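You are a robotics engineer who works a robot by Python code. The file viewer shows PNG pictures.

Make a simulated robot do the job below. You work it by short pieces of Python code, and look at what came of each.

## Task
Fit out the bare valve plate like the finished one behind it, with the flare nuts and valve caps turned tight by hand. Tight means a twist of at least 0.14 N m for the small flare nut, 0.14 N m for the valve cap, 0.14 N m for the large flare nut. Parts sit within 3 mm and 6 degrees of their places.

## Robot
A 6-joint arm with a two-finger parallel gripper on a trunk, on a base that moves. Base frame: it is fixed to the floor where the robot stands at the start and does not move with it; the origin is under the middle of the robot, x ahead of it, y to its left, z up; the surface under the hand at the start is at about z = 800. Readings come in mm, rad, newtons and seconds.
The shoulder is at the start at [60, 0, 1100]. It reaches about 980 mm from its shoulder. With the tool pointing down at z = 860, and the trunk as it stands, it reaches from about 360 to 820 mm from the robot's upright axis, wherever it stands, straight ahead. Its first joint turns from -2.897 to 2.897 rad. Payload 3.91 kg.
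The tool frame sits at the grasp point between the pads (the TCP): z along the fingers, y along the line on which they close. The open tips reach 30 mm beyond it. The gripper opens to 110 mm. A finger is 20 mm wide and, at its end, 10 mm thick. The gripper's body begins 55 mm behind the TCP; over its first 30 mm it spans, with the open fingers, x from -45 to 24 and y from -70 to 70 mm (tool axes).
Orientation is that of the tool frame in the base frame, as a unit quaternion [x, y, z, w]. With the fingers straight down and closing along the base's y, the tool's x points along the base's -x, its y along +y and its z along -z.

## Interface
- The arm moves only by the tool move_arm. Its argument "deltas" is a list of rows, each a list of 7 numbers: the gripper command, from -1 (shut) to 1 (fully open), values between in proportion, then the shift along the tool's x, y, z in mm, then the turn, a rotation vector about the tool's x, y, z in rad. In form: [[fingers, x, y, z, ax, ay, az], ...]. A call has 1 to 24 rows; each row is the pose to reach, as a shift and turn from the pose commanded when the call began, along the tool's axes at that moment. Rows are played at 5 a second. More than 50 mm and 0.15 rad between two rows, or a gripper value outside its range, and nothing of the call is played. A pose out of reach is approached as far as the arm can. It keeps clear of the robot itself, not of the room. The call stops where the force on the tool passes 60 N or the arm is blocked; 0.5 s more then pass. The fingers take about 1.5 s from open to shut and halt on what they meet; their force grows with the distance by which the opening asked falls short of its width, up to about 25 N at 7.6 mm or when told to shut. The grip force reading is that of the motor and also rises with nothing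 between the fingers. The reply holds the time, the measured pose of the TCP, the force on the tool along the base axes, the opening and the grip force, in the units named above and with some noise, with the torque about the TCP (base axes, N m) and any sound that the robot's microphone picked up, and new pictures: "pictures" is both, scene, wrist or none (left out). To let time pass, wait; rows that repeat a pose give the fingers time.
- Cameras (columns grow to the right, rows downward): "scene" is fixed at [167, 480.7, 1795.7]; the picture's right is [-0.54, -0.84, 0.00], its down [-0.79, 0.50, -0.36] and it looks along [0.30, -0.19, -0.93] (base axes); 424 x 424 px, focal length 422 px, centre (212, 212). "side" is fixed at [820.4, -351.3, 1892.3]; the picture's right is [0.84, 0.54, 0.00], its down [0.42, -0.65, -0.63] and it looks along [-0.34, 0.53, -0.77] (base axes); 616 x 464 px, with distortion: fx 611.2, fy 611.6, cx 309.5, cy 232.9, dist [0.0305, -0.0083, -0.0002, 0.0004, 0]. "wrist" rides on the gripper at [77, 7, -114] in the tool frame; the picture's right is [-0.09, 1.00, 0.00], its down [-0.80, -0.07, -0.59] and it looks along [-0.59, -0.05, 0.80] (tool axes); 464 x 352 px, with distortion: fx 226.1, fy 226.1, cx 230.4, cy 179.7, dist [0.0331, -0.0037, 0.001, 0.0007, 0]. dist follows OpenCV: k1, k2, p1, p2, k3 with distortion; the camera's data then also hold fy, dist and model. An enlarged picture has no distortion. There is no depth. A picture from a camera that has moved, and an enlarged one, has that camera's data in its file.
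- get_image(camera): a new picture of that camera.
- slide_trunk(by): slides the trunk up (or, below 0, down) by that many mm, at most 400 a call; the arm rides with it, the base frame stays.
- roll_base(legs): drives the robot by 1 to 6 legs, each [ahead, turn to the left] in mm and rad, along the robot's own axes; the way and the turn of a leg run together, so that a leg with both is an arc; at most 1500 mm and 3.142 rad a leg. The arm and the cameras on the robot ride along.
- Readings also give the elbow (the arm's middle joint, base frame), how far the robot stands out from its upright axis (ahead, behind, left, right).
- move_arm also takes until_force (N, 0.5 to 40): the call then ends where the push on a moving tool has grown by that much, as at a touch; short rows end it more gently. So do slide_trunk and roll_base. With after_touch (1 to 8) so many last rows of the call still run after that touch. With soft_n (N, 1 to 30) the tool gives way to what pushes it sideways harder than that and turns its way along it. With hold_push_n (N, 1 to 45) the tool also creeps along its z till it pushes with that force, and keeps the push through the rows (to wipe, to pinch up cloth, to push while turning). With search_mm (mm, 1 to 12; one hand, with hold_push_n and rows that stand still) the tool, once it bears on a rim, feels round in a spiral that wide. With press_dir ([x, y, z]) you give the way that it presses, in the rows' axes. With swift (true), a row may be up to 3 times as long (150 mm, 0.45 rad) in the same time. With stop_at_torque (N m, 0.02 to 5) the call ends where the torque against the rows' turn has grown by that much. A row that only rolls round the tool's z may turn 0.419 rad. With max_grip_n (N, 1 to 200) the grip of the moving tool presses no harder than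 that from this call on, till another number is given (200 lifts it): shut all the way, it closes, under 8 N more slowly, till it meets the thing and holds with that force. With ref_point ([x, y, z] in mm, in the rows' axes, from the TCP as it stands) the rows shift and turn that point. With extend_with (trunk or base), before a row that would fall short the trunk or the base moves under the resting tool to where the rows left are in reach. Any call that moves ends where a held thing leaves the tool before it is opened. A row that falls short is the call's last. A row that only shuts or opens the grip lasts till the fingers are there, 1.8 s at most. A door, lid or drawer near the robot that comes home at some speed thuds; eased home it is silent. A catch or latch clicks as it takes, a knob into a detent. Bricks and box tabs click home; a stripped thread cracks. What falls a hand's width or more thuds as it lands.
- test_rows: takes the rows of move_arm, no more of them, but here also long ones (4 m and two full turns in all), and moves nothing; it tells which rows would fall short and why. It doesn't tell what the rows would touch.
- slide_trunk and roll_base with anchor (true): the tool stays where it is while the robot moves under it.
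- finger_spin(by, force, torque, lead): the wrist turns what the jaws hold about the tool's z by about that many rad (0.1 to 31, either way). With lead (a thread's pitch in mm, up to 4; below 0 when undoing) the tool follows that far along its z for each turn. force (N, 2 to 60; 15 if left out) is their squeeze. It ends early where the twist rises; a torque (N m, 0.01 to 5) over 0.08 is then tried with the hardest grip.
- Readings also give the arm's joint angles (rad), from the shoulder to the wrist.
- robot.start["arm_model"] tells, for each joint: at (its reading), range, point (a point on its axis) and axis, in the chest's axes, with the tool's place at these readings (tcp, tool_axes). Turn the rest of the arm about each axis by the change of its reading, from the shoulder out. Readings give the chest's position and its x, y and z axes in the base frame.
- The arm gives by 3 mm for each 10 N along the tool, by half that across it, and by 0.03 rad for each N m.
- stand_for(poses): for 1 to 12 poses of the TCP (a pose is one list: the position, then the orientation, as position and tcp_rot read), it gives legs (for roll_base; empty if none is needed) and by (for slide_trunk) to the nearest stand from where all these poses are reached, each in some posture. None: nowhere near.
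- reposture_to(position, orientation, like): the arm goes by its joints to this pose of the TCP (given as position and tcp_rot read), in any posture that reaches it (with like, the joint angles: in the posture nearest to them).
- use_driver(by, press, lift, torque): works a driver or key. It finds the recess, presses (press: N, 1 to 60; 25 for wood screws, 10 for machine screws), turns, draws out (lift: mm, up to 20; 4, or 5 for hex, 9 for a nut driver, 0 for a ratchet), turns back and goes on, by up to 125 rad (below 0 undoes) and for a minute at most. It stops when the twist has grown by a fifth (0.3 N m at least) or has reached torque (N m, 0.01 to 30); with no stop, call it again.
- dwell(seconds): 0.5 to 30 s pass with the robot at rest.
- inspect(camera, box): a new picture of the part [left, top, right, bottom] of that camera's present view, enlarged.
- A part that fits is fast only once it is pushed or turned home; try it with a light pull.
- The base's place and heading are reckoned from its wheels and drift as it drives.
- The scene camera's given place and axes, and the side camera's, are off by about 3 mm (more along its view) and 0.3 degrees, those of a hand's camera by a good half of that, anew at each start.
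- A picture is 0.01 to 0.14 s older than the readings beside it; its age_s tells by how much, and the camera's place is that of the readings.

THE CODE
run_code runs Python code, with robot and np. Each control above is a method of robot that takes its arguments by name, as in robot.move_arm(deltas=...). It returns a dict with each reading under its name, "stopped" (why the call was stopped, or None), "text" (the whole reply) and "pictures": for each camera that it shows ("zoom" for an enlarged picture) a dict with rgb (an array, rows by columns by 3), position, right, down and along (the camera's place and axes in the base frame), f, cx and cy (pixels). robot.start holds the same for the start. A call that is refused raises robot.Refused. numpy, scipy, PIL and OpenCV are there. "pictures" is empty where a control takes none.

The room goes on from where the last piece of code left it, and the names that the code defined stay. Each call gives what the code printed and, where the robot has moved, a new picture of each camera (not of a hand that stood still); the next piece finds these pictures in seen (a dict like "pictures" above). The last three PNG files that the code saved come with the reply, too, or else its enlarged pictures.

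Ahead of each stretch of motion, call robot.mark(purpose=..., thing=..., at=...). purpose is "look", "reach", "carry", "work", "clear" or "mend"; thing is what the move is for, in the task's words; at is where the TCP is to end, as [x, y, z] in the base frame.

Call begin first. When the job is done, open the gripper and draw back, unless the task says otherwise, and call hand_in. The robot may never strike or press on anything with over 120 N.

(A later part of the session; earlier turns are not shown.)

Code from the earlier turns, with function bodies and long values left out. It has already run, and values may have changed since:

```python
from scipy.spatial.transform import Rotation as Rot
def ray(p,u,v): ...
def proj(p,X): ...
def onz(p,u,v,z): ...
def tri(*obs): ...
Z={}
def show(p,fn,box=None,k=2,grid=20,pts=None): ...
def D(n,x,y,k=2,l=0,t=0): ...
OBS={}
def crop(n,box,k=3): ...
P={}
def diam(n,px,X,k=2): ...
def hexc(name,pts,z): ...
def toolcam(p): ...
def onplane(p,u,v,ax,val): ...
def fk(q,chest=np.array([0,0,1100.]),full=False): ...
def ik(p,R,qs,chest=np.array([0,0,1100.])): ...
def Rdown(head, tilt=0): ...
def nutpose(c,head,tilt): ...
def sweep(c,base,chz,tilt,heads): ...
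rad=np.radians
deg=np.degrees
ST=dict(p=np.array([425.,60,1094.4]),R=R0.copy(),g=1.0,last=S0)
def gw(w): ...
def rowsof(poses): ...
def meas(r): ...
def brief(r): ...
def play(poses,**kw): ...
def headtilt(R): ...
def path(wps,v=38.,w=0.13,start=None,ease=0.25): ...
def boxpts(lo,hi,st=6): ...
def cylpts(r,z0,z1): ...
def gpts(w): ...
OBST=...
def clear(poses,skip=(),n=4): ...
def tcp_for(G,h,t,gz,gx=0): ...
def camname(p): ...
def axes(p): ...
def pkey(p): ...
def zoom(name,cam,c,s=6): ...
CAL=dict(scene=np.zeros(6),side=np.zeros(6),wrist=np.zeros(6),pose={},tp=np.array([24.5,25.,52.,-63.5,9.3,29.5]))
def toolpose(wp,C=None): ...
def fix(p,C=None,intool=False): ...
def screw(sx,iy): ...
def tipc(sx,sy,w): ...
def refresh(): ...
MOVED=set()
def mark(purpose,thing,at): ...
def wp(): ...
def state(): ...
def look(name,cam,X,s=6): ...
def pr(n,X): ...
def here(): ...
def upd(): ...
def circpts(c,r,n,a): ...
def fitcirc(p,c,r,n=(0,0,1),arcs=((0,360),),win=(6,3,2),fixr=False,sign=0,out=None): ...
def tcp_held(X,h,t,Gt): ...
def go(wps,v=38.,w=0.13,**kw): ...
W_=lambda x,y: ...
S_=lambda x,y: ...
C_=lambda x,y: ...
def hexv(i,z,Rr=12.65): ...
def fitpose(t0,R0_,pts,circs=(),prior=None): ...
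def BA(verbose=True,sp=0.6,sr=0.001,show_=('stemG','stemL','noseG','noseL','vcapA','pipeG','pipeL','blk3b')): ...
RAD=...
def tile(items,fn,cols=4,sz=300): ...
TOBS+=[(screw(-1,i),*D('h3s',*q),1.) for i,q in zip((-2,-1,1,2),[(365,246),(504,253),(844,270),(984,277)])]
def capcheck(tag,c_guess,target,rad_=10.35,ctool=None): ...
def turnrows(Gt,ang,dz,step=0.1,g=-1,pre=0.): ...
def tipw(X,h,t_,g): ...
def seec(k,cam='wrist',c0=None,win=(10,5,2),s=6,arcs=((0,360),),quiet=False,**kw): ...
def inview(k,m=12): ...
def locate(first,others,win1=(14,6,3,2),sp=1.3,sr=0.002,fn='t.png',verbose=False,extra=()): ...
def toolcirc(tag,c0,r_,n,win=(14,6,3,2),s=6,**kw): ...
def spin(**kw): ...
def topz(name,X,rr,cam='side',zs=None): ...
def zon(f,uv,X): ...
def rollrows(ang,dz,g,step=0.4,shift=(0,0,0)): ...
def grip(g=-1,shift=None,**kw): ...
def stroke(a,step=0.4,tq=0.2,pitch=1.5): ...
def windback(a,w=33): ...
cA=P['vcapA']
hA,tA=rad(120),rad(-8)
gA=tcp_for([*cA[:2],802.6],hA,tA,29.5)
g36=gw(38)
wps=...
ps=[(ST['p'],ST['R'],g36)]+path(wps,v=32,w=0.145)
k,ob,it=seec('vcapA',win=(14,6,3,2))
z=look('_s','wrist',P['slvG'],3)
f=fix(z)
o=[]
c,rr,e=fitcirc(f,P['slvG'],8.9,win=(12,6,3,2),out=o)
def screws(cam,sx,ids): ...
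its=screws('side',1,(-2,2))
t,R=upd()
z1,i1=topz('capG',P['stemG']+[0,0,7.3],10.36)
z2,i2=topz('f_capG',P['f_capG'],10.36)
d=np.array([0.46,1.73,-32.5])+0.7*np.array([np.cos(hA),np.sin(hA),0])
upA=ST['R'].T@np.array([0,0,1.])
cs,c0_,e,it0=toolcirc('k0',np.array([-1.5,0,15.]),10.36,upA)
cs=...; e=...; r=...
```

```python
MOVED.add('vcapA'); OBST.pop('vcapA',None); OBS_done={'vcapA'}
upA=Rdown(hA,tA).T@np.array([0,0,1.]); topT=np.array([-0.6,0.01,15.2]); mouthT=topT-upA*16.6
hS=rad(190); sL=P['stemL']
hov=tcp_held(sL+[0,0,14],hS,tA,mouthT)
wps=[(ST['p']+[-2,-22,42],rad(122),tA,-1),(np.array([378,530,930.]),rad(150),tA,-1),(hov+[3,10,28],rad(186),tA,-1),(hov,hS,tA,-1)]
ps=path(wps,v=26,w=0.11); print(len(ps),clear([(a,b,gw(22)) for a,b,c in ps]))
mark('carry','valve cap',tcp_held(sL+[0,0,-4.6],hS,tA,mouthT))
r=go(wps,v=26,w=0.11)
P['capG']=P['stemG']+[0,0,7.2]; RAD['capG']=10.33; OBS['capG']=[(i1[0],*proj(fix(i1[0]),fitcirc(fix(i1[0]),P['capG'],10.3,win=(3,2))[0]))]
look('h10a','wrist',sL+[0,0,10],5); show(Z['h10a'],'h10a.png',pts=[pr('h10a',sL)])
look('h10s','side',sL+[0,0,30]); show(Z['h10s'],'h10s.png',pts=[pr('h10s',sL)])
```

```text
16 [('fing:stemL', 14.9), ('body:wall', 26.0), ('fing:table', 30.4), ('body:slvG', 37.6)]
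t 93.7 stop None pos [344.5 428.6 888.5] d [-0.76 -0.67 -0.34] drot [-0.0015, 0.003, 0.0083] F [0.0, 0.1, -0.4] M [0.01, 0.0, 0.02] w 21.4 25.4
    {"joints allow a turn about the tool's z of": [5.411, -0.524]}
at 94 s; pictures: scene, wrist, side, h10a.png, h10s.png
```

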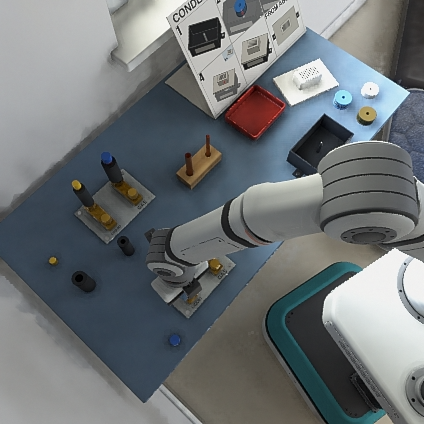

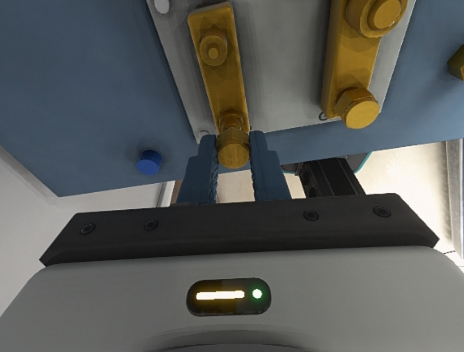

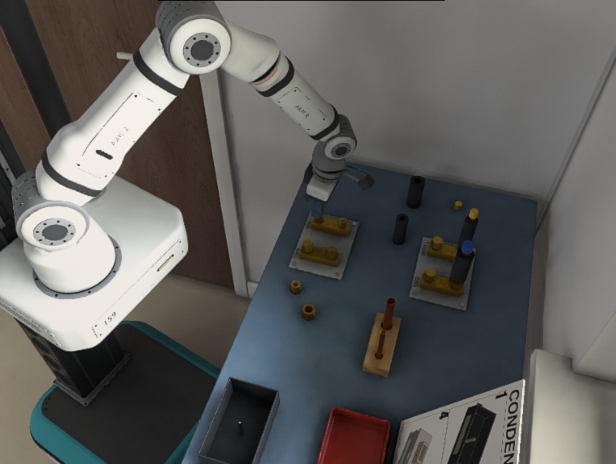

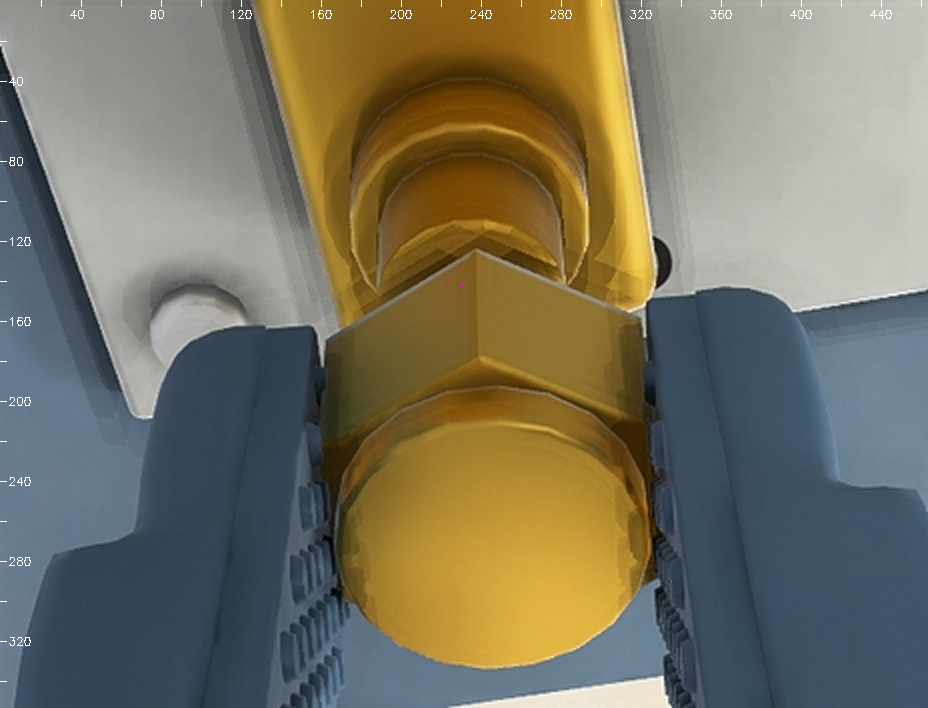

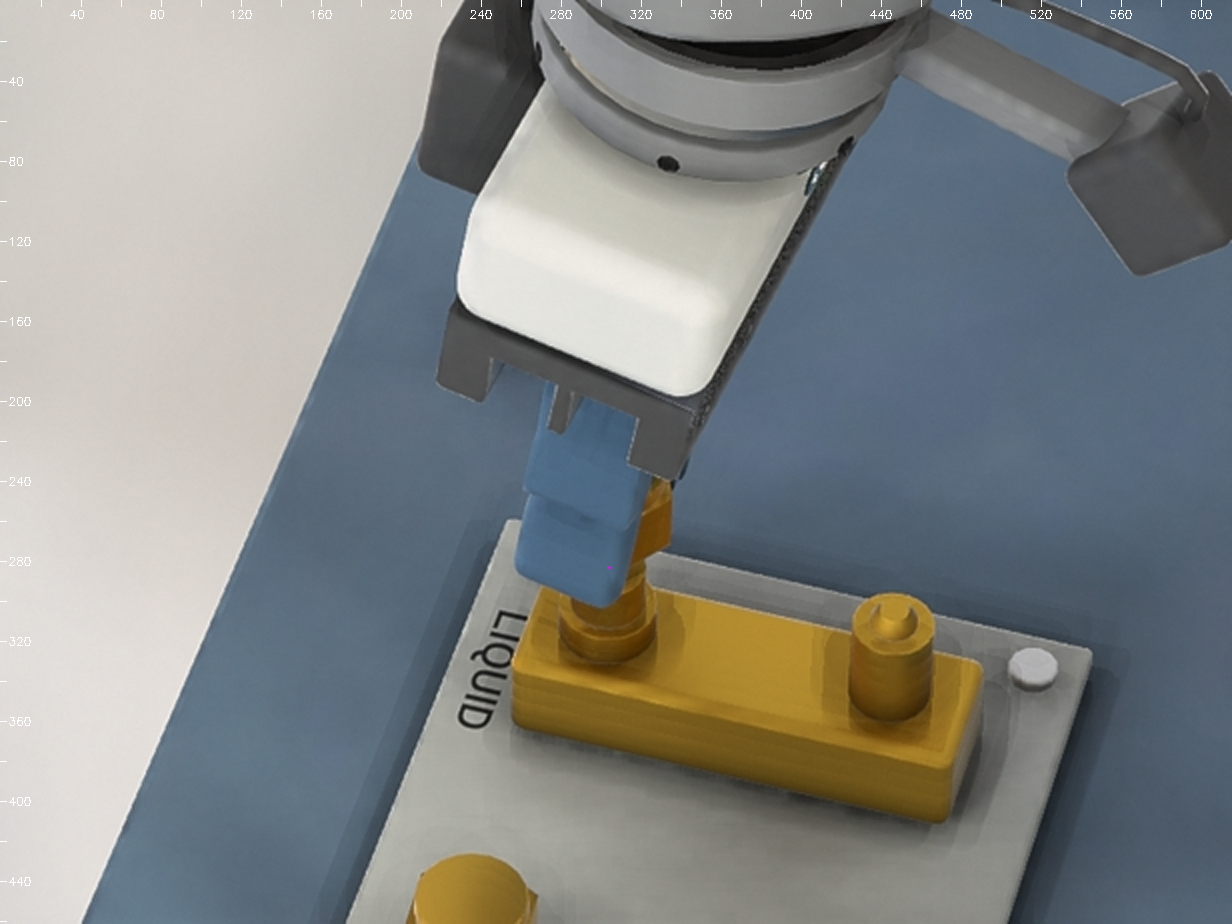

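```python
t,R=locate(['capG','blue','noseG'],['noseL','rLf','rGn'],verbose=True)
OBS['cor10']=[D('h10a',476,249),D('h10s',670,543)]; OBS['cor10b']=[D('h10a',478,355),D('h10s',671,487)]
BA(False,sp=1.3,sr=0.002); t,R=upd()
m=t+R@mouthT; sL=P['stemL']; print('mouth-stem',m-sL,'axis',np.round(R@upA,4).tolist())
xh=R[:,0]*[1,1,0]; xh/=np.linalg.norm(xh); print('by corner',P['cor10']-12.65*xh-sL,P['cor10b']-12.65*xh-sL)
```

```text
capG wrist [-1.21 -1.12] 10.37 0.5 
blue wrist [-0.1 -1.1] 12.23 1.53 REJECTED
rGn wrist [-3.8   0.68] 7.96 0.49 REJECTED
rms 0.45 wrist [-1.97 -1.74  1.15] [ 2.07  1.33 -0.27] sd [0.18 0.09 0.38 0.63 0.96 0.84] tp [ 23.02  25.14  45.8  -63.07   9.63  29.23]
last poses [array([ 0.96, -0.6 ,  1.28, -0.76, -1.13, -0.54]), array([ 1.25,  0.71,  0.14, -0.22, -0.06, -0.61])]
worst [(('tool', 'wrist'), [-1.4, 2.1]), (('tool', 'wrist'), [1.5, -1.3]), (('tool', 'wrist'), [-1.7, 0.9]), (('dnb', 'scene'), [-0.1, 1.6]), (('dnt', 'wrist'), [-1.1, 1.0])]
mouth-stem [ 1.74 -1.07 16.93] axis [0.0025, 0.0007, 1.0]
by corner [ 0.12 -1.45 14.38] [ 0.57 -1.31 28.02]
at 94 s; pictures: t.png
```

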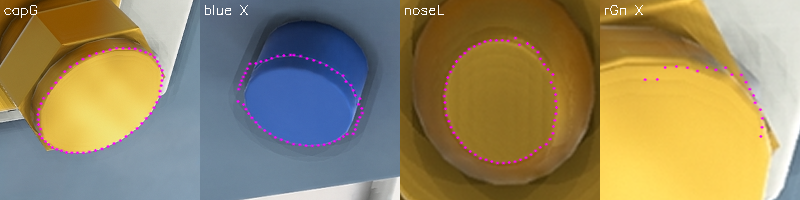

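```python
its=[]
for k,kw in (('blue',dict(win=(6,3,2))),('noseG',dict(win=(6,3,2))),('rLf',dict(win=(6,3,2))),('stemL',dict(win=(6,3,2),arcs=((-55,75),),fixr=True))):
    k,ob,it=seec(k,**kw); its.append(it)
    if ob: OBS[k].append(ob)
    BA(False,sp=1.3,sr=0.002)
k,ob,it=seec('capG','scene',win=(4,2)); its.append(it)
if ob: OBS[k].append(ob)
BA(True,sp=1.3,sr=0.002,show_=('capG','stemG','stemL')); t,R=upd()
m=t+R@mouthT; sL=P['stemL']; print('mouth-stem',m-sL,'axis',np.round(R@upA,4).tolist())
print('by corner',P['cor10']-12.65*xh-sL,P['cor10b']-12.65*xh-sL)
tile([i for i in its if i],'t.png',5,240)
fT=fix(Z['h10a'],intool=True); xT=np.cross([0,1,0],-upA); 
show(Z['h10a'],'h10a.png',pts=[proj(fT,mouthT+12.65*xT),proj(fT,mouthT+12.65*xT+12.9*upA),proj(fT,topT)])
```

```text
blue wrist [0.   0.16] 12.28 1.56 REJECTED
noseG wrist [ 0.46 -1.48] 5.98 0.23 
rLf wrist [-0.07  0.13] 4.91 0.46 
stemL wrist [-0.26  0.01] 7.17 0.18 
capG scene [ 0.25 -0.21] 10.55 0.62 
rms 0.6 wrist [-1.97 -1.73  1.13] [ 2.04  1.46 -0.19] sd [0.17 0.09 0.38 0.61 0.89 0.82] tp [ 23.03  25.14  45.8  -63.08   9.63  29.24]
last poses [array([ 0.99, -0.56,  1.24, -0.61, -0.91, -0.59]), array([ 1.13,  0.79, -0.16, -0.11, -1.01, -0.12])]
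worst [(('cor10b', 'side'), [2.1, 8.5]), (('tool', 'wrist'), [-1.5, 2.1]), (('tool', 'wrist'), [1.5, -1.2]), (('tool', 'wrist'), [-1.7, 0.9]), (('dnb', 'scene'), [-0.1, 1.6])]
capG [367.39 342.34 850.62] [0.37 0.37 0.54]
stemG [367.2  342.49 843.33] [0.38 0.39 0.59]
stemL [342.48 428.69 843.42] [0.37 0.4  0.52]
mouth-stem [ 1.08 -0.88 14.58] axis [0.0022, 0.0009, 1.0]
by corner [ 0.35 -1.15 13.58] [ 0.65 -1.04 26.74]
at 94 s; pictures: t.png, h10a.png
```

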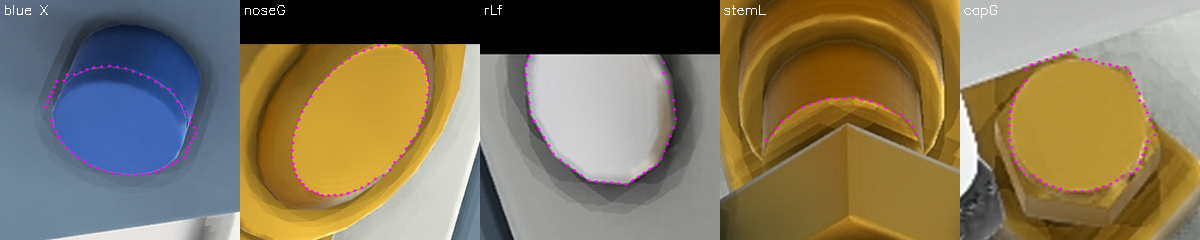

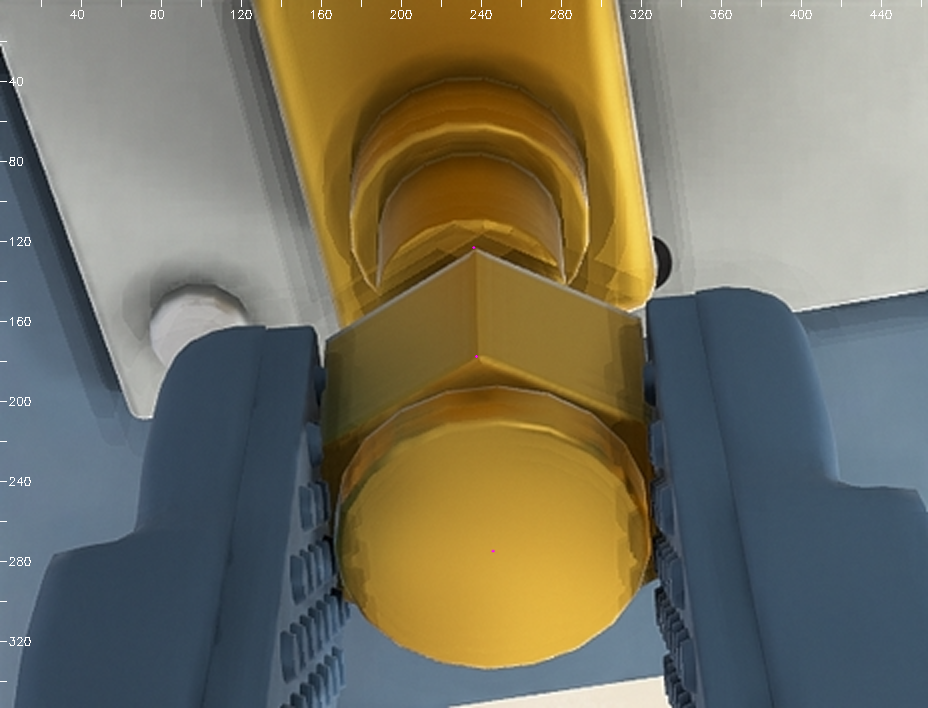

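```python
OBS.pop('cor10b'); OBS['capG'].pop(); BA(False,sp=1.3,sr=0.002)
r=go([(ST['p']+[-0.65,1.0,-12.3],hS,tA,-1)],v=7)
t,R=locate(['capG'],['noseL','noseG','rLf'],win1=(10,5,3,2)); sL=P['stemL']
m=t+R@mouthT; print('mouth-stem',m-sL)
z=look('h11s','side',sL+[0,0,15]); look('h11a','wrist',sL+[0,0,5],6)
show(z,'h11s.png',[248,171,368,291],6,10,pts=[pr('h11s',m+12.65*xh),pr('h11s',m+12.65*xh+[0,0,12.9]),pr('h11s',sL+[0,0,1.5]+12.65*xh)])
a=np.linspace(0,6.28,40)
show(Z['h11a'],'h11a.png',pts=list(pr('h11a',circpts(sL-[0,0,10.2],9.4,(0,0,1),a)[0]))+[proj(fix(Z['h11a'],intool=True),mouthT+12.65*xT)])
```

```text
t 94.9 stop None pos [344.2 429.7 874.8] d [-0.41 -0.57 -1.74] drot [-0.0015, 0.003, 0.0083] F [0.0, 0.1, -0.4] M [-0.02, 0.0, 0.0] w 21.4 24.6
    {"joints allow a turn about the tool's z of": [5.411, -0.524]}
capG wrist [-1.22  0.35] 10.27 0.46 
mouth-stem [ 0.34 -0.23  1.72]
at 95 s; pictures: scene, wrist, side, t.png, h11s.png, h11a.png
```

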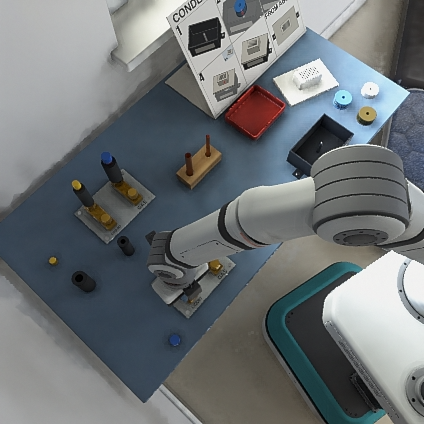

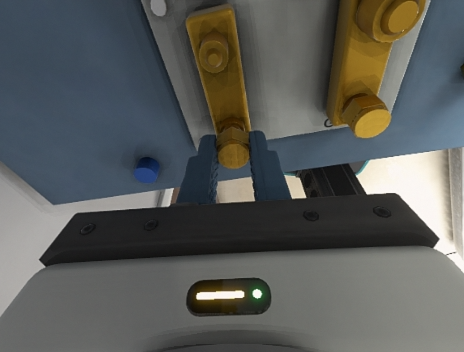

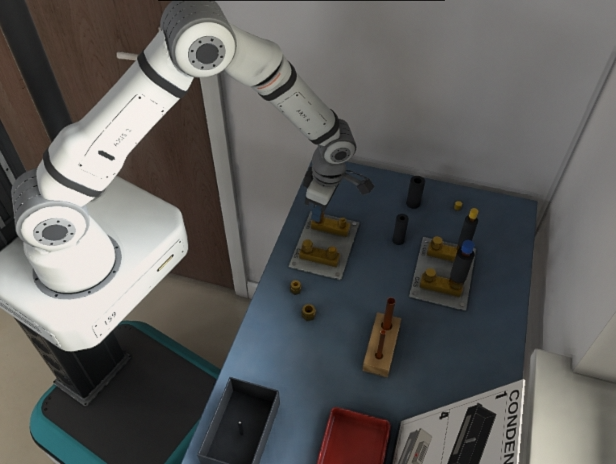

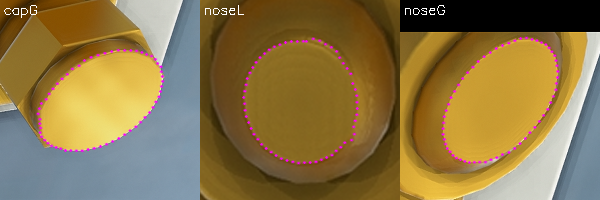

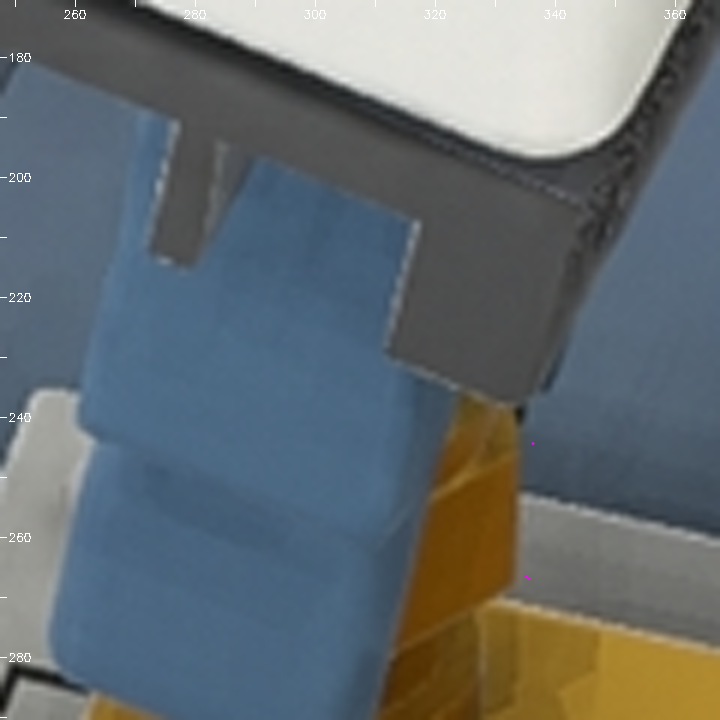

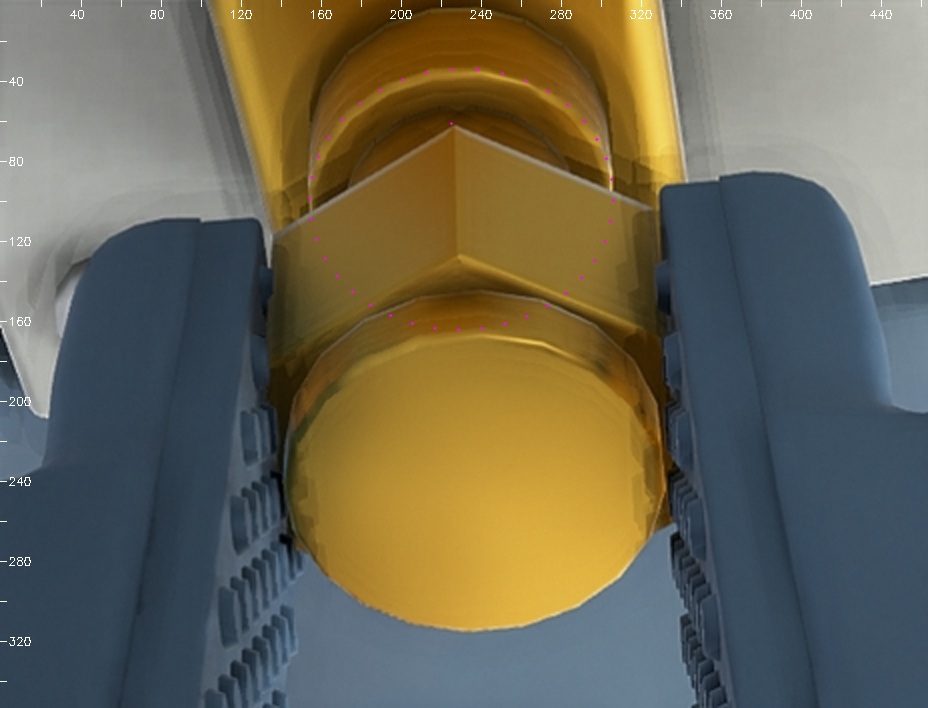

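```python
def press(depth,step=1.0,force=4,side=(0,0),g=-1):
    p_,R_=ST['p'].copy(),ST['R'].copy(); z0=ST['last']['position'][2]
    n=int(np.ceil(depth/step)); r=play([(p_+[side[0]*min(1,(i+1)/2),side[1]*min(1,(i+1)/2),-depth*(i+1)/n],R_,g) for i in range(n)],until_force=force)
    went=z0-r['position'][2]
    if r['stopped'] and 'row\'s line' in r['stopped']: ST['p']=p_+[side[0],side[1],-went]; ST['R']=R_
    print('  went down',round(went,1)); return r,went
r,went=press(10,1.0,4,side=(0,0.2))
if r['stopped'] and 4.5<went<8.5:
    mark('work','valve cap',ST['p']+[0,0,-4.5])
    r=play(turnrows(mouthT,rad(-170),-0.7,0.14,pre=0.5),stop_at_torque=0.25); ST['h']=hS-rad(170)
    t,R=locate(['capG'],['noseL','noseG','rLf','rLn','blue'],win1=(10,5,3,2)); print('mouth-stem',t+R@mouthT-P['stemL'],deg(headtilt(R)))
```

```text
t 97.3 stop stopped in row 10: the force on the tool changed by as much as was asked; the commanded pose now lies on the row's line, as far along as the tool got pos [343.9 430.3 869.6] d [0. 0. 0.] drot [0.0, 0.0, 0.0] F [0.8, -1.1, 1.4] M [-0.02, 0.02, 0.0] w 21.4 24.7
    {"joints allow a turn about the tool's z of": [5.411, -0.524], 'stopped in row 10': "the force on the tool changed by as much as was asked; the commanded pose now lies on the row's line, as far along as the tool got"}
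  went down 5.2
t 102.2 stop None pos [339.1 427.8 868.6] d [-0.3  -1.25 -1.54] drot [0.0021, -0.0023, 0.0018] F [0.1, -0.2, 1.6] M [0.02, -0.03, 0.02] w 21.4 25.3
    {"joints allow a turn about the tool's z of": [2.094, -3.84]}
capG wrist [0.8  0.03] 10.37 0.46 
rLf wrist [ 0.74 -0.53] 5.12 0.41 REJECTED
mouth-stem [-0.49 -0.24 -4.84] [20.11 -8.1 ]
at 102 s; pictures: scene, wrist, side, t.png
```

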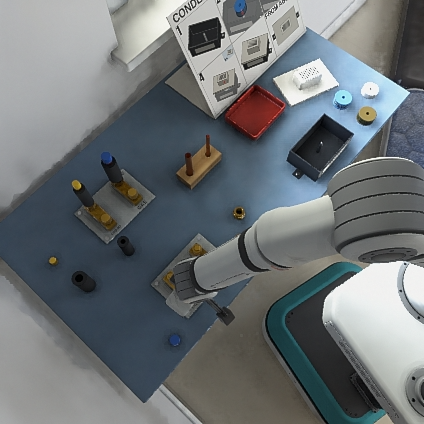

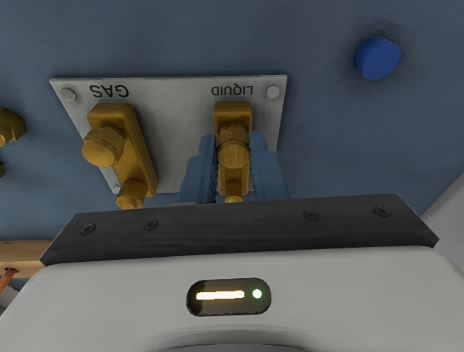

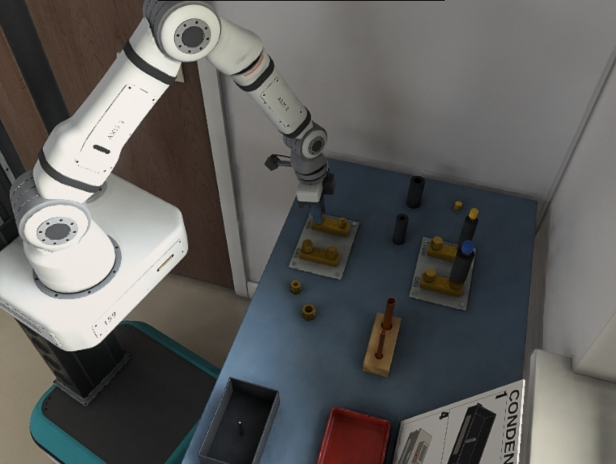

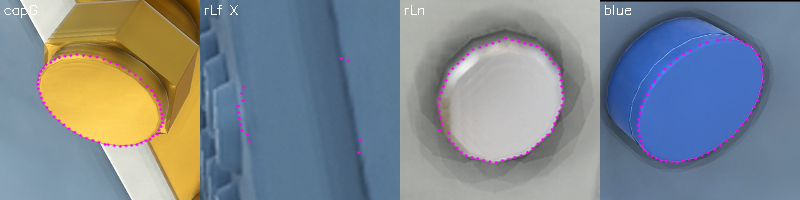

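```python
r=play(turnrows(mouthT,rad(-60),-0.25,0.14),stop_at_torque=0.25); ST['h']=rad(-40)
c=ST['p']+ST['R']@mouthT; g=gw(33)
Rv=Rdown(ST['h'],0); pv=c+[0,0,29.3+0.3]
ps=[(ST['p'],ST['R'],g),((ST['p']+pv)/2,Rdown(ST['h'],tA/2),g),(pv,Rv,g)]
p_,R_=ST['p'],ST['R']; ST['p'],ST['R']=pv,Rv; ps+=rollrows(-rad(240),0,g); ST['p'],ST['R']=p_,R_
try: r=play(ps)
except robot.Refused as ex:
    print('refused',ex); r=play(ps[:3]); r=play(ps[3:])
ST['h']=rad(200)
t,R=locate(['capG'],['noseL','noseG','rLf','rLn'],win1=(10,5,3,2)); print('tip-stem',t+R@[0,0,29.3]-P['stemL'],deg(headtilt(R)))
look('h12a','wrist',P['stemL']+[0,0,6],5); show(Z['h12a'],'h12a.png',pts=[pr('h12a',P['stemL']+[0,0,d]) for d in (8,10,12)])
```

```text
t 104.4 stop None pos [339.8 431.7 869. ] d [-0.06 -0.02 -0.89] drot [-0.0034, -0.0018, 0.0044] F [0.0, -0.7, 1.1] M [0.02, -0.01, 0.01] w 21.4 25.0
    {"joints allow a turn about the tool's z of": [1.047, -4.887]}
t 108.0 stop None pos [340.7 430.  867.1] d [-1.24  0.01 -0.83] drot [-0.0013, -0.0043, 0.0128] F [-0.1, -0.2, 0.5] M [0.02, 0.01, 0.0] w 33.4 0.0
    {"joints allow a turn about the tool's z of": [5.411, -0.524]}
capG wrist [ 0.31 -0.36] 10.26 0.49 
rLn wrist [-0.14  5.2 ] 9.49 0.99 REJECTED
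tip-stem [ 0.26  0.65 -5.76] [-159.36    0.3 ]
at 108 s; pictures: scene, wrist, side, t.png, h12a.png
```

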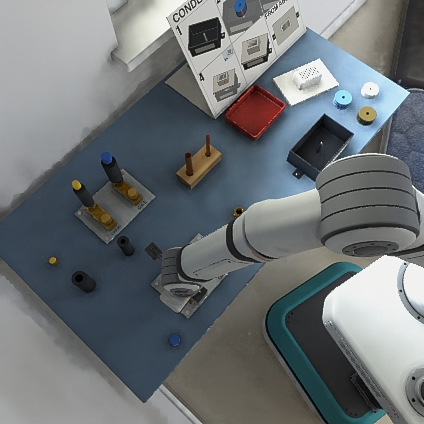

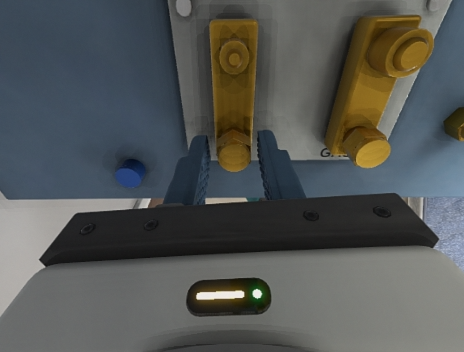

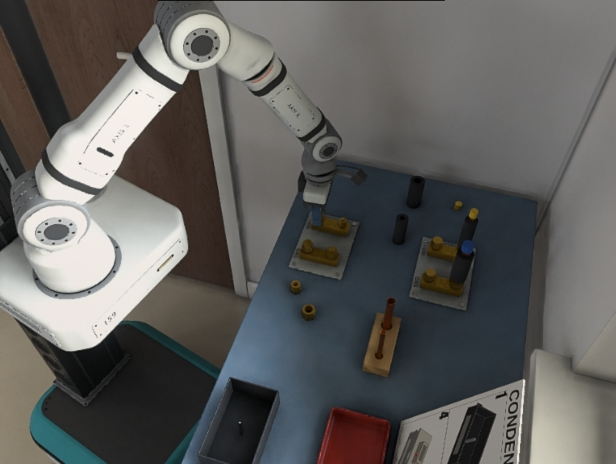

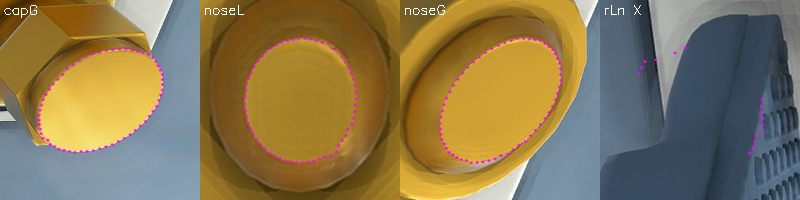

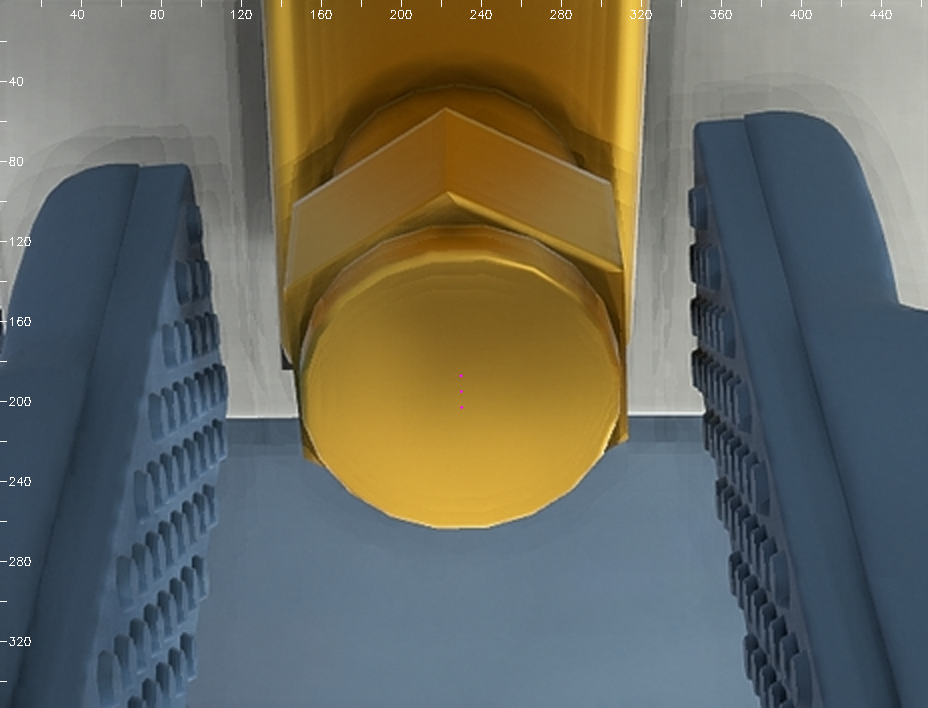

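```python
r=grip(shift=np.array([-0.25,-0.6,0])); r=stroke(rad(300))
if not r['stopped']: windback(rad(300)); r=grip(); r=stroke(rad(300))
if not r['stopped']: windback(rad(300)); r=grip(); r=stroke(rad(185),0.35)
if not r['stopped']: r=stroke(rad(110),0.085)
```

```text
t 108.9 stop None pos [341.2 428.4 865. ] d [-0.49 -0.99 -2.93] drot [-0.0013, -0.0043, 0.0108] F [-0.9, 0.5, 1.1] M [0.0, 0.03, -0.01] w 21.1 24.8
    {"joints allow a turn about the tool's z of": [5.411, -0.524]}
t 112.3 stop None pos [340.5 429.8 865. ] d [-1.19  0.41 -1.68] drot [-0.0015, -0.0013, 0.006] F [1.8, -1.6, -0.3] M [-0.02, -0.05, 0.01] w 21.1 25.0
    {"joints allow a turn about the tool's z of": [0.175, -5.76]}
  turned 300 heading -100
t 116.2 stop None pos [340.6 427.4 863.9] d [-1.09 -1.99 -2.78] drot [-0.0039, -0.0007, 0.0069] F [-0.2, 0.8, 0.6] M [0.02, 0.03, -0.01] w 33.3 0.0
    {"joints allow a turn about the tool's z of": [5.411, -0.524]}
t 116.9 stop None pos [340.7 427.9 864.2] d [-0.99 -1.49 -2.48] drot [-0.0039, -0.0007, 0.0069] F [0.0, 0.5, 0.9] M [0.05, -0.01, 0.05] w 21.3 24.8
    {'mean force': [-0.22, 0.41, 0.17], "joints allow a turn about the tool's z of": [5.411, -0.524]}
t 120.3 stop None pos [341.9 427.9 863.7] d [ 0.21 -1.49 -1.73] drot [0.0, 0.0, 0.006] F [0.1, -0.5, -0.4] M [0.0, -0.02, 0.01] w 21.3 25.7
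    {"joints allow a turn about the tool's z of": [0.175, -5.76]}
  turned 300 heading -100
t 124.1 stop None pos [340.3 429.1 862.1] d [-1.39 -0.29 -3.33] drot [-0.0023, 0.0016, 0.0069] F [0.2, -0.9, 0.3] M [-0.01, 0.01, -0.01] w 33.4 0.1
    {"joints allow a turn about the tool's z of": [5.411, -0.524]}
t 124.8 stop None pos [342.4 429.1 864.1] d [ 0.71 -0.29 -1.33] drot [-0.0023, 0.0016, 0.0089] F [0.1, -0.1, -0.3] M [-0.02, 0.03, 0.0] w 21.3 24.8
    {'mean force': [-0.27, 0.21, 0.0], "joints allow a turn about the tool's z of": [5.411, -0.524]}
t 127.4 stop None pos [342.  429.5 862.8] d [ 0.31  0.11 -1.85] drot [0.0025, -0.0037, 0.005] F [1.0, 3.2, 0.1] M [0.05, -0.03, 0.01] w 21.3 25.1
    {"joints allow a turn about the tool's z of": [2.269, -3.665]}
  turned 185 heading 15
t 130.9 stop stopped in row 14: the torque grew by the amount asked; the commanded pose is now the measured one pos [341.9 429.4 862.6] d [0. 0. 0.] drot [0.0, 0.0, 0.0] F [0.4, 1.2, 0.9] M [0.01, 0.02, -0.14] w 21.1 24.9
    {"joints allow a turn about the tool's z of": [1.222, -4.712], 'stopped in row 14': 'the torque grew by the amount asked; the commanded pose is now the measured one'}
  turned 58 heading -43
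at 131 s; pictures: scene, wrist, side
```

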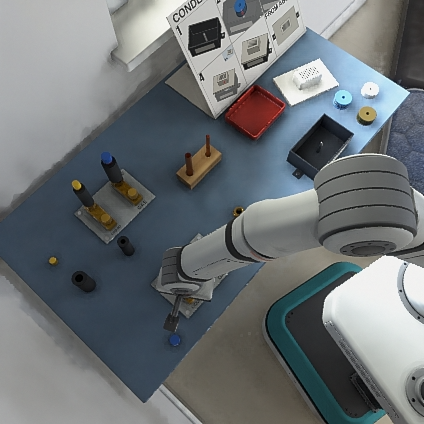

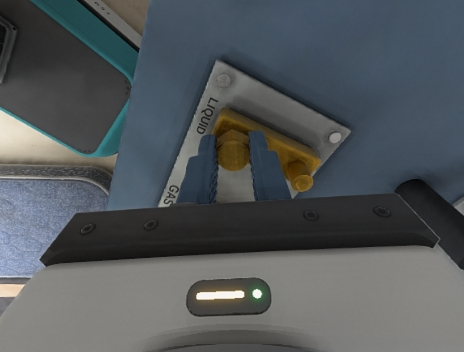

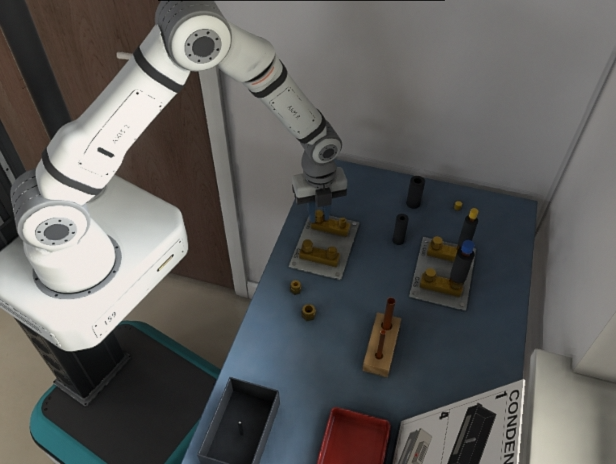

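```python
def nudge(a):
    R=ST['R']@Rot.from_euler('z',a).as_matrix(); r=play([(ST['p'],R,-1)]*2); ST['h']-=a; return r
r=nudge(0.015); print(r['joint angles'][-1])
```

```text
t 131.4 stop None pos [341.9 429.4 862.6] d [0. 0. 0.] drot [-0.0, -0.0, 0.0113] F [0.3, -0.7, 0.4] M [-0.02, -0.02, 0.16] w 21.1 24.7
    {"joints allow a turn about the tool's z of": [1.222, -4.712]}
1.745
at 131 s; pictures: scene, wrist, side
```

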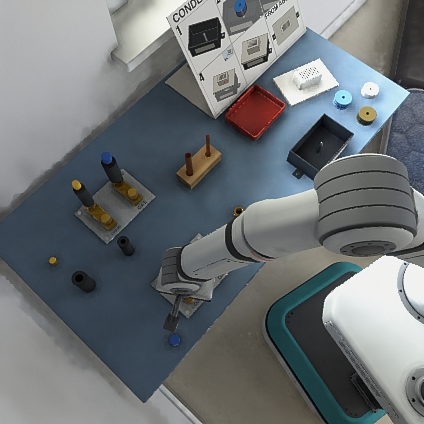

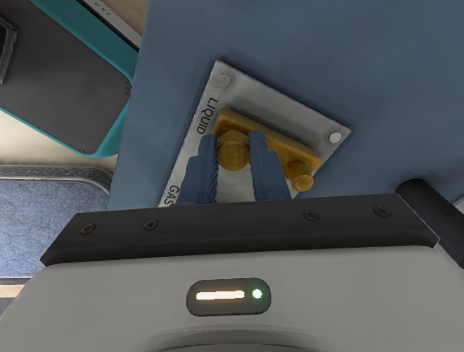

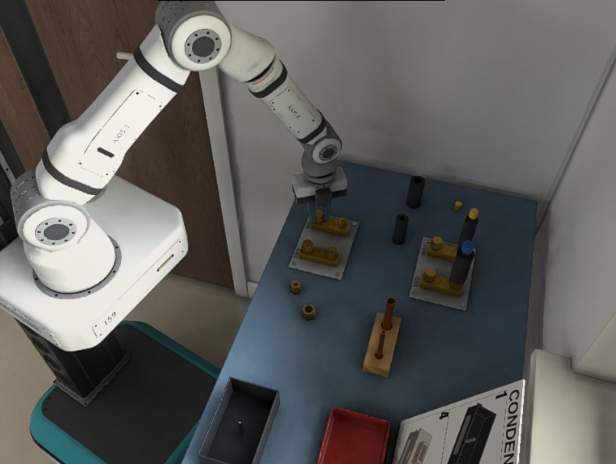

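```python
r=nudge(0.007); print(r['joint angles'][-1])
```

```text
t 131.8 stop None pos [341.9 429.4 862.6] d [0. 0. 0.] drot [-0.0, -0.0, 0.0183] F [1.3, -0.7, 0.4] M [0.01, 0.0, 0.24] w 21.1 24.8
    {"joints allow a turn about the tool's z of": [1.222, -4.712]}
1.747
at 132 s; pictures: scene, wrist, side
```

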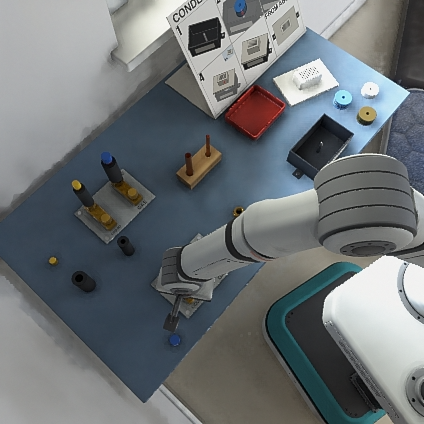

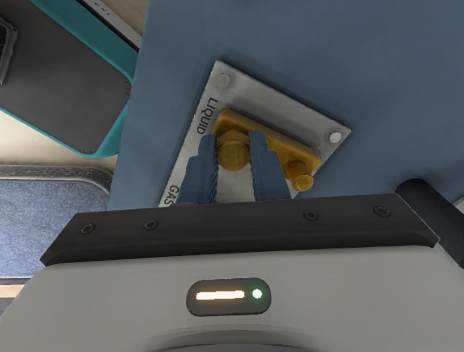

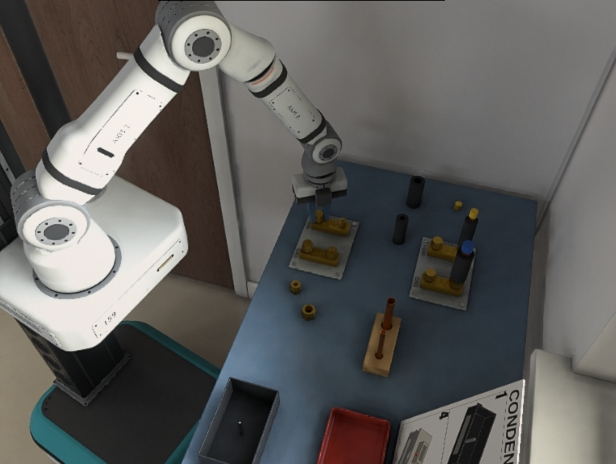

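```python
t,R=locate(['noseL'],['rLn','rLf'],win1=(10,5,3,2),fn=None)
OBST['stemL']=(P['stemL']+[0,0,7.3],13); MOVED.add('stemL'); refresh()
hp=rad(32); g36=gw(36); pG=P['pipeG'].copy()
gP=pG+[0,0,-12]
wps=[(ST['p']+[1,-1,36],ST['h']+0.03,0,g36),(np.array([420,380,955.]),rad(-15),0,g36),(pG+[-45,28,70],rad(24),0,g36),(pG+[0,0,44],hp,0,g36)]
ST['g']=g36
ps=[(ST['p'],ST['R'],g36)]+path(wps,v=32,w=0.13); print(len(ps),clear(ps[2:]))
mark('clear','valve cap',wps[0][0]); mark('reach','thick copper pipe',gP)
r=play(ps); ST['h']=hp
RAD.update(pipeG=7.93,pipeL=4.73,holeG=11.2,holeL=8.1)
look('h13a','wrist',pG+[0,0,-20],3); show(Z['h13a'],'h13a.png',pts=[pr('h13a',pG),pr('h13a',P['holeG'])])
```

```text
noseL wrist [ 1.16 -0.35] 2.74 0.15 
16 [('fing:stemL', 14.2), ('fing:pipeG', 17.2), ('fing:noseL', 24.0), ('fing:pipeL', 37.9)]
t 135.9 stop None pos [607.3 268.8 964.1] d [1.97 3.17 1.29] drot [-0.0014, -0.0025, 0.011] F [-0.3, 1.1, -0.2] M [0.01, -0.01, 0.01] w 36.2 0.0
    {"joints allow a turn about the tool's z of": [2.967, -2.793]}
at 136 s; pictures: scene, wrist, side, h13a.png
```

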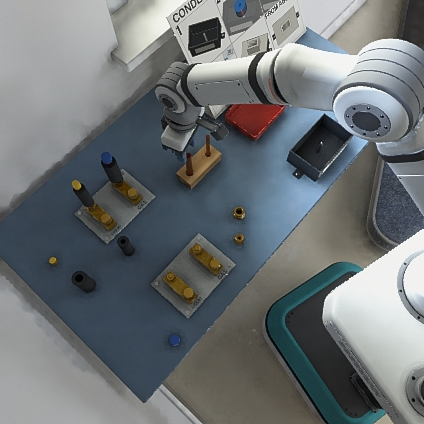

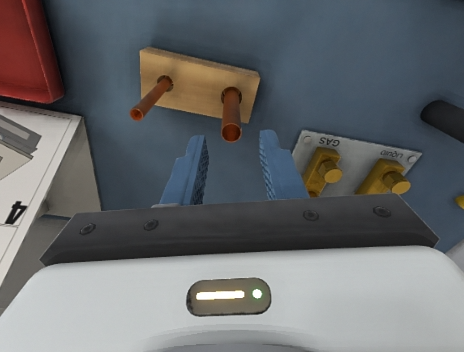

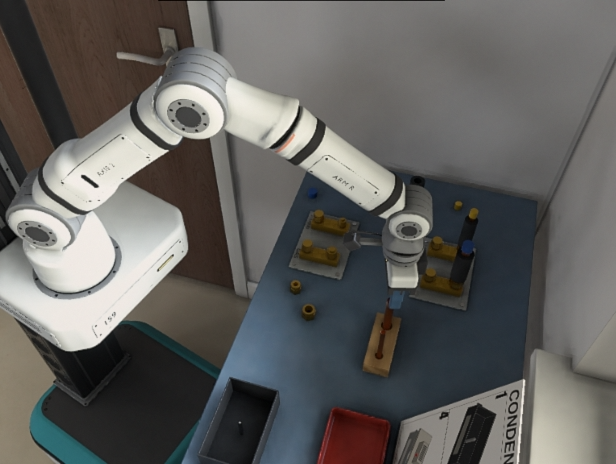

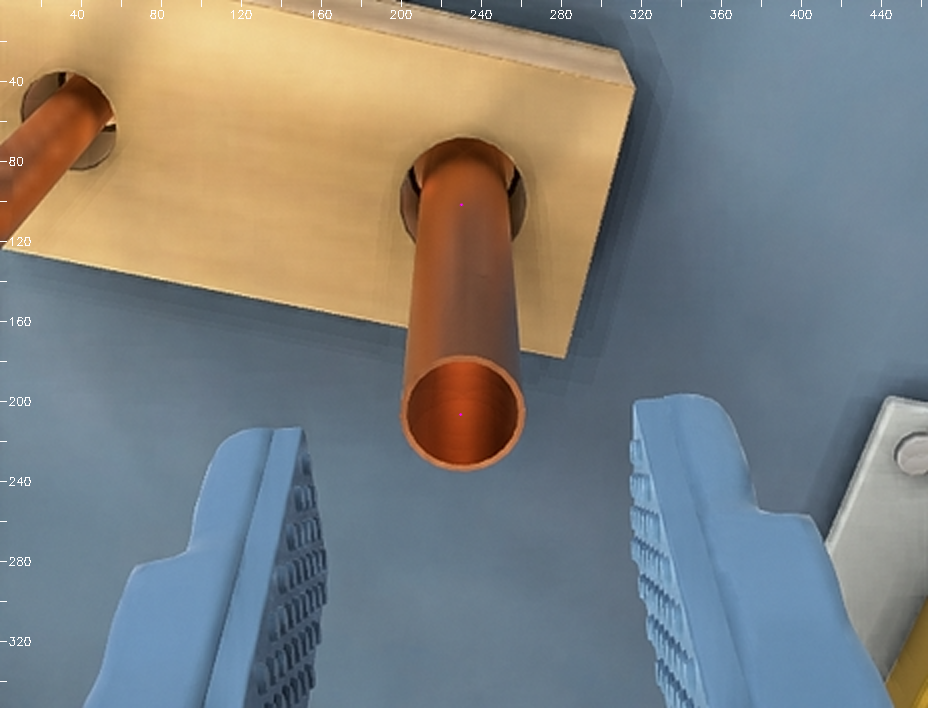

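```python
RAD.update(pipeG=7.05,pipeL=3.9,f_rGn=4.77,f_rLn=4.77,f_capG=10.33,f_capL=10.33)
its=[]
for k in ('pipeG','pipeL'):
    k,ob,it=seec(k,win=(6,3,2),sign=1); its.append(it)
    if ob: OBS[k].append(ob)
OBS['blk2'].append(D('h13a',565,358)); OBS['blk1'].append(D('h13a',635,88))
t,R=locate([],['f_capG','f_capL','f_rGn','f_rLn'],extra=its,verbose=True)
print('pipe top in tool',R.T@(P['pipeG']-t),'world d',P['pipeG']-t,np.round(R[:,2],4).tolist(),P['pipeG'],P['holeG'])
```

```text
pipeG wrist [-0.04  0.29] 7.04 0.13 
pipeL wrist [-0.26  0.66] 3.88 0.15 
rms 0.44 wrist [-1.96 -1.71  1.08] [ 2.2   1.58 -0.03] sd [0.17 0.09 0.37 0.58 0.83 0.78] tp [ 23.05  25.13  45.79 -63.13   9.64  29.24]
last poses [array([-0.91,  0.19, -0.12, -0.11, -0.43,  0.76]), array([-0.12, -0.38,  0.5 , -0.22, -1.06, -0.82])]
worst [(('tool', 'wrist'), [-1.5, 2.2]), (('tool', 'wrist'), [1.7, -1.1]), (('tool', 'wrist'), [-1.7, 0.9]), (('dnb', 'scene'), [-0.1, 1.6]), (('dnt', 'wrist'), [-1.2, 1.0])]
pipe top in tool [ 1.88 -1.22 46.64] world d [ -0.88  -2.21 -46.63] [0.001, -0.0036, -1.0] [605.4  265.63 918.84] [605.55 265.55 830.21]
at 136 s; pictures: t.png
```

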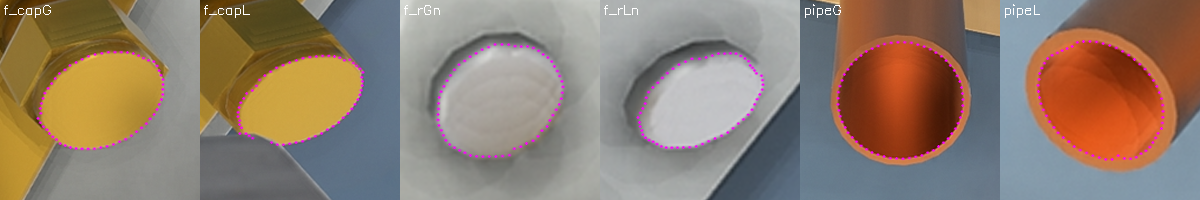

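```python
r=go([(ST['p']+[-0.8,-2.0,-20],hp,0,gw(30)),(ST['p']+[-0.88,-2.1,-51.6],hp,0,gw(25))],v=16)
cs,c,e,it=toolcirc('k0',np.array([0,0,-5.]),7.04,(0,0,-1),sign=1,win=(10,5,3,2)); print('before',cs,c,e)
r=grip()
cs,c,e,it2=toolcirc('k1',c,7.04,(0,0,-1),sign=1,win=(10,5,3,2)); print('after',cs,c,e)
tile([it,it2],'t.png',2,400)
```

```text
t 137.5 stop None pos [606.7 265.8 912.1] d [2.25 2.27 0.89] drot [-0.003, 0.0033, 0.011] F [-0.7, 0.3, 0.3] M [0.02, 0.01, 0.01] w 26.2 0.1
    {"joints allow a turn about the tool's z of": [3.142, -2.793]}
before [ 0.28  0.49 -6.52] [-0.79  0.43 -5.  ] 0.17
t 138.3 stop None pos [606.9 266.1 912.7] d [2.45 2.57 1.49] drot [-0.003, 0.0033, 0.011] F [0.1, -0.2, 0.1] M [0.01, 0.01, 0.03] w 14.8 25.4
    {'mean force': [-0.22, 0.04, 0.01], "joints allow a turn about the tool's z of": [3.142, -2.793]}
after [ 0.41  0.04 -5.63] [-0.03  0.01 -5.  ] 0.22
at 138 s; pictures: scene, wrist, side, t.png
```

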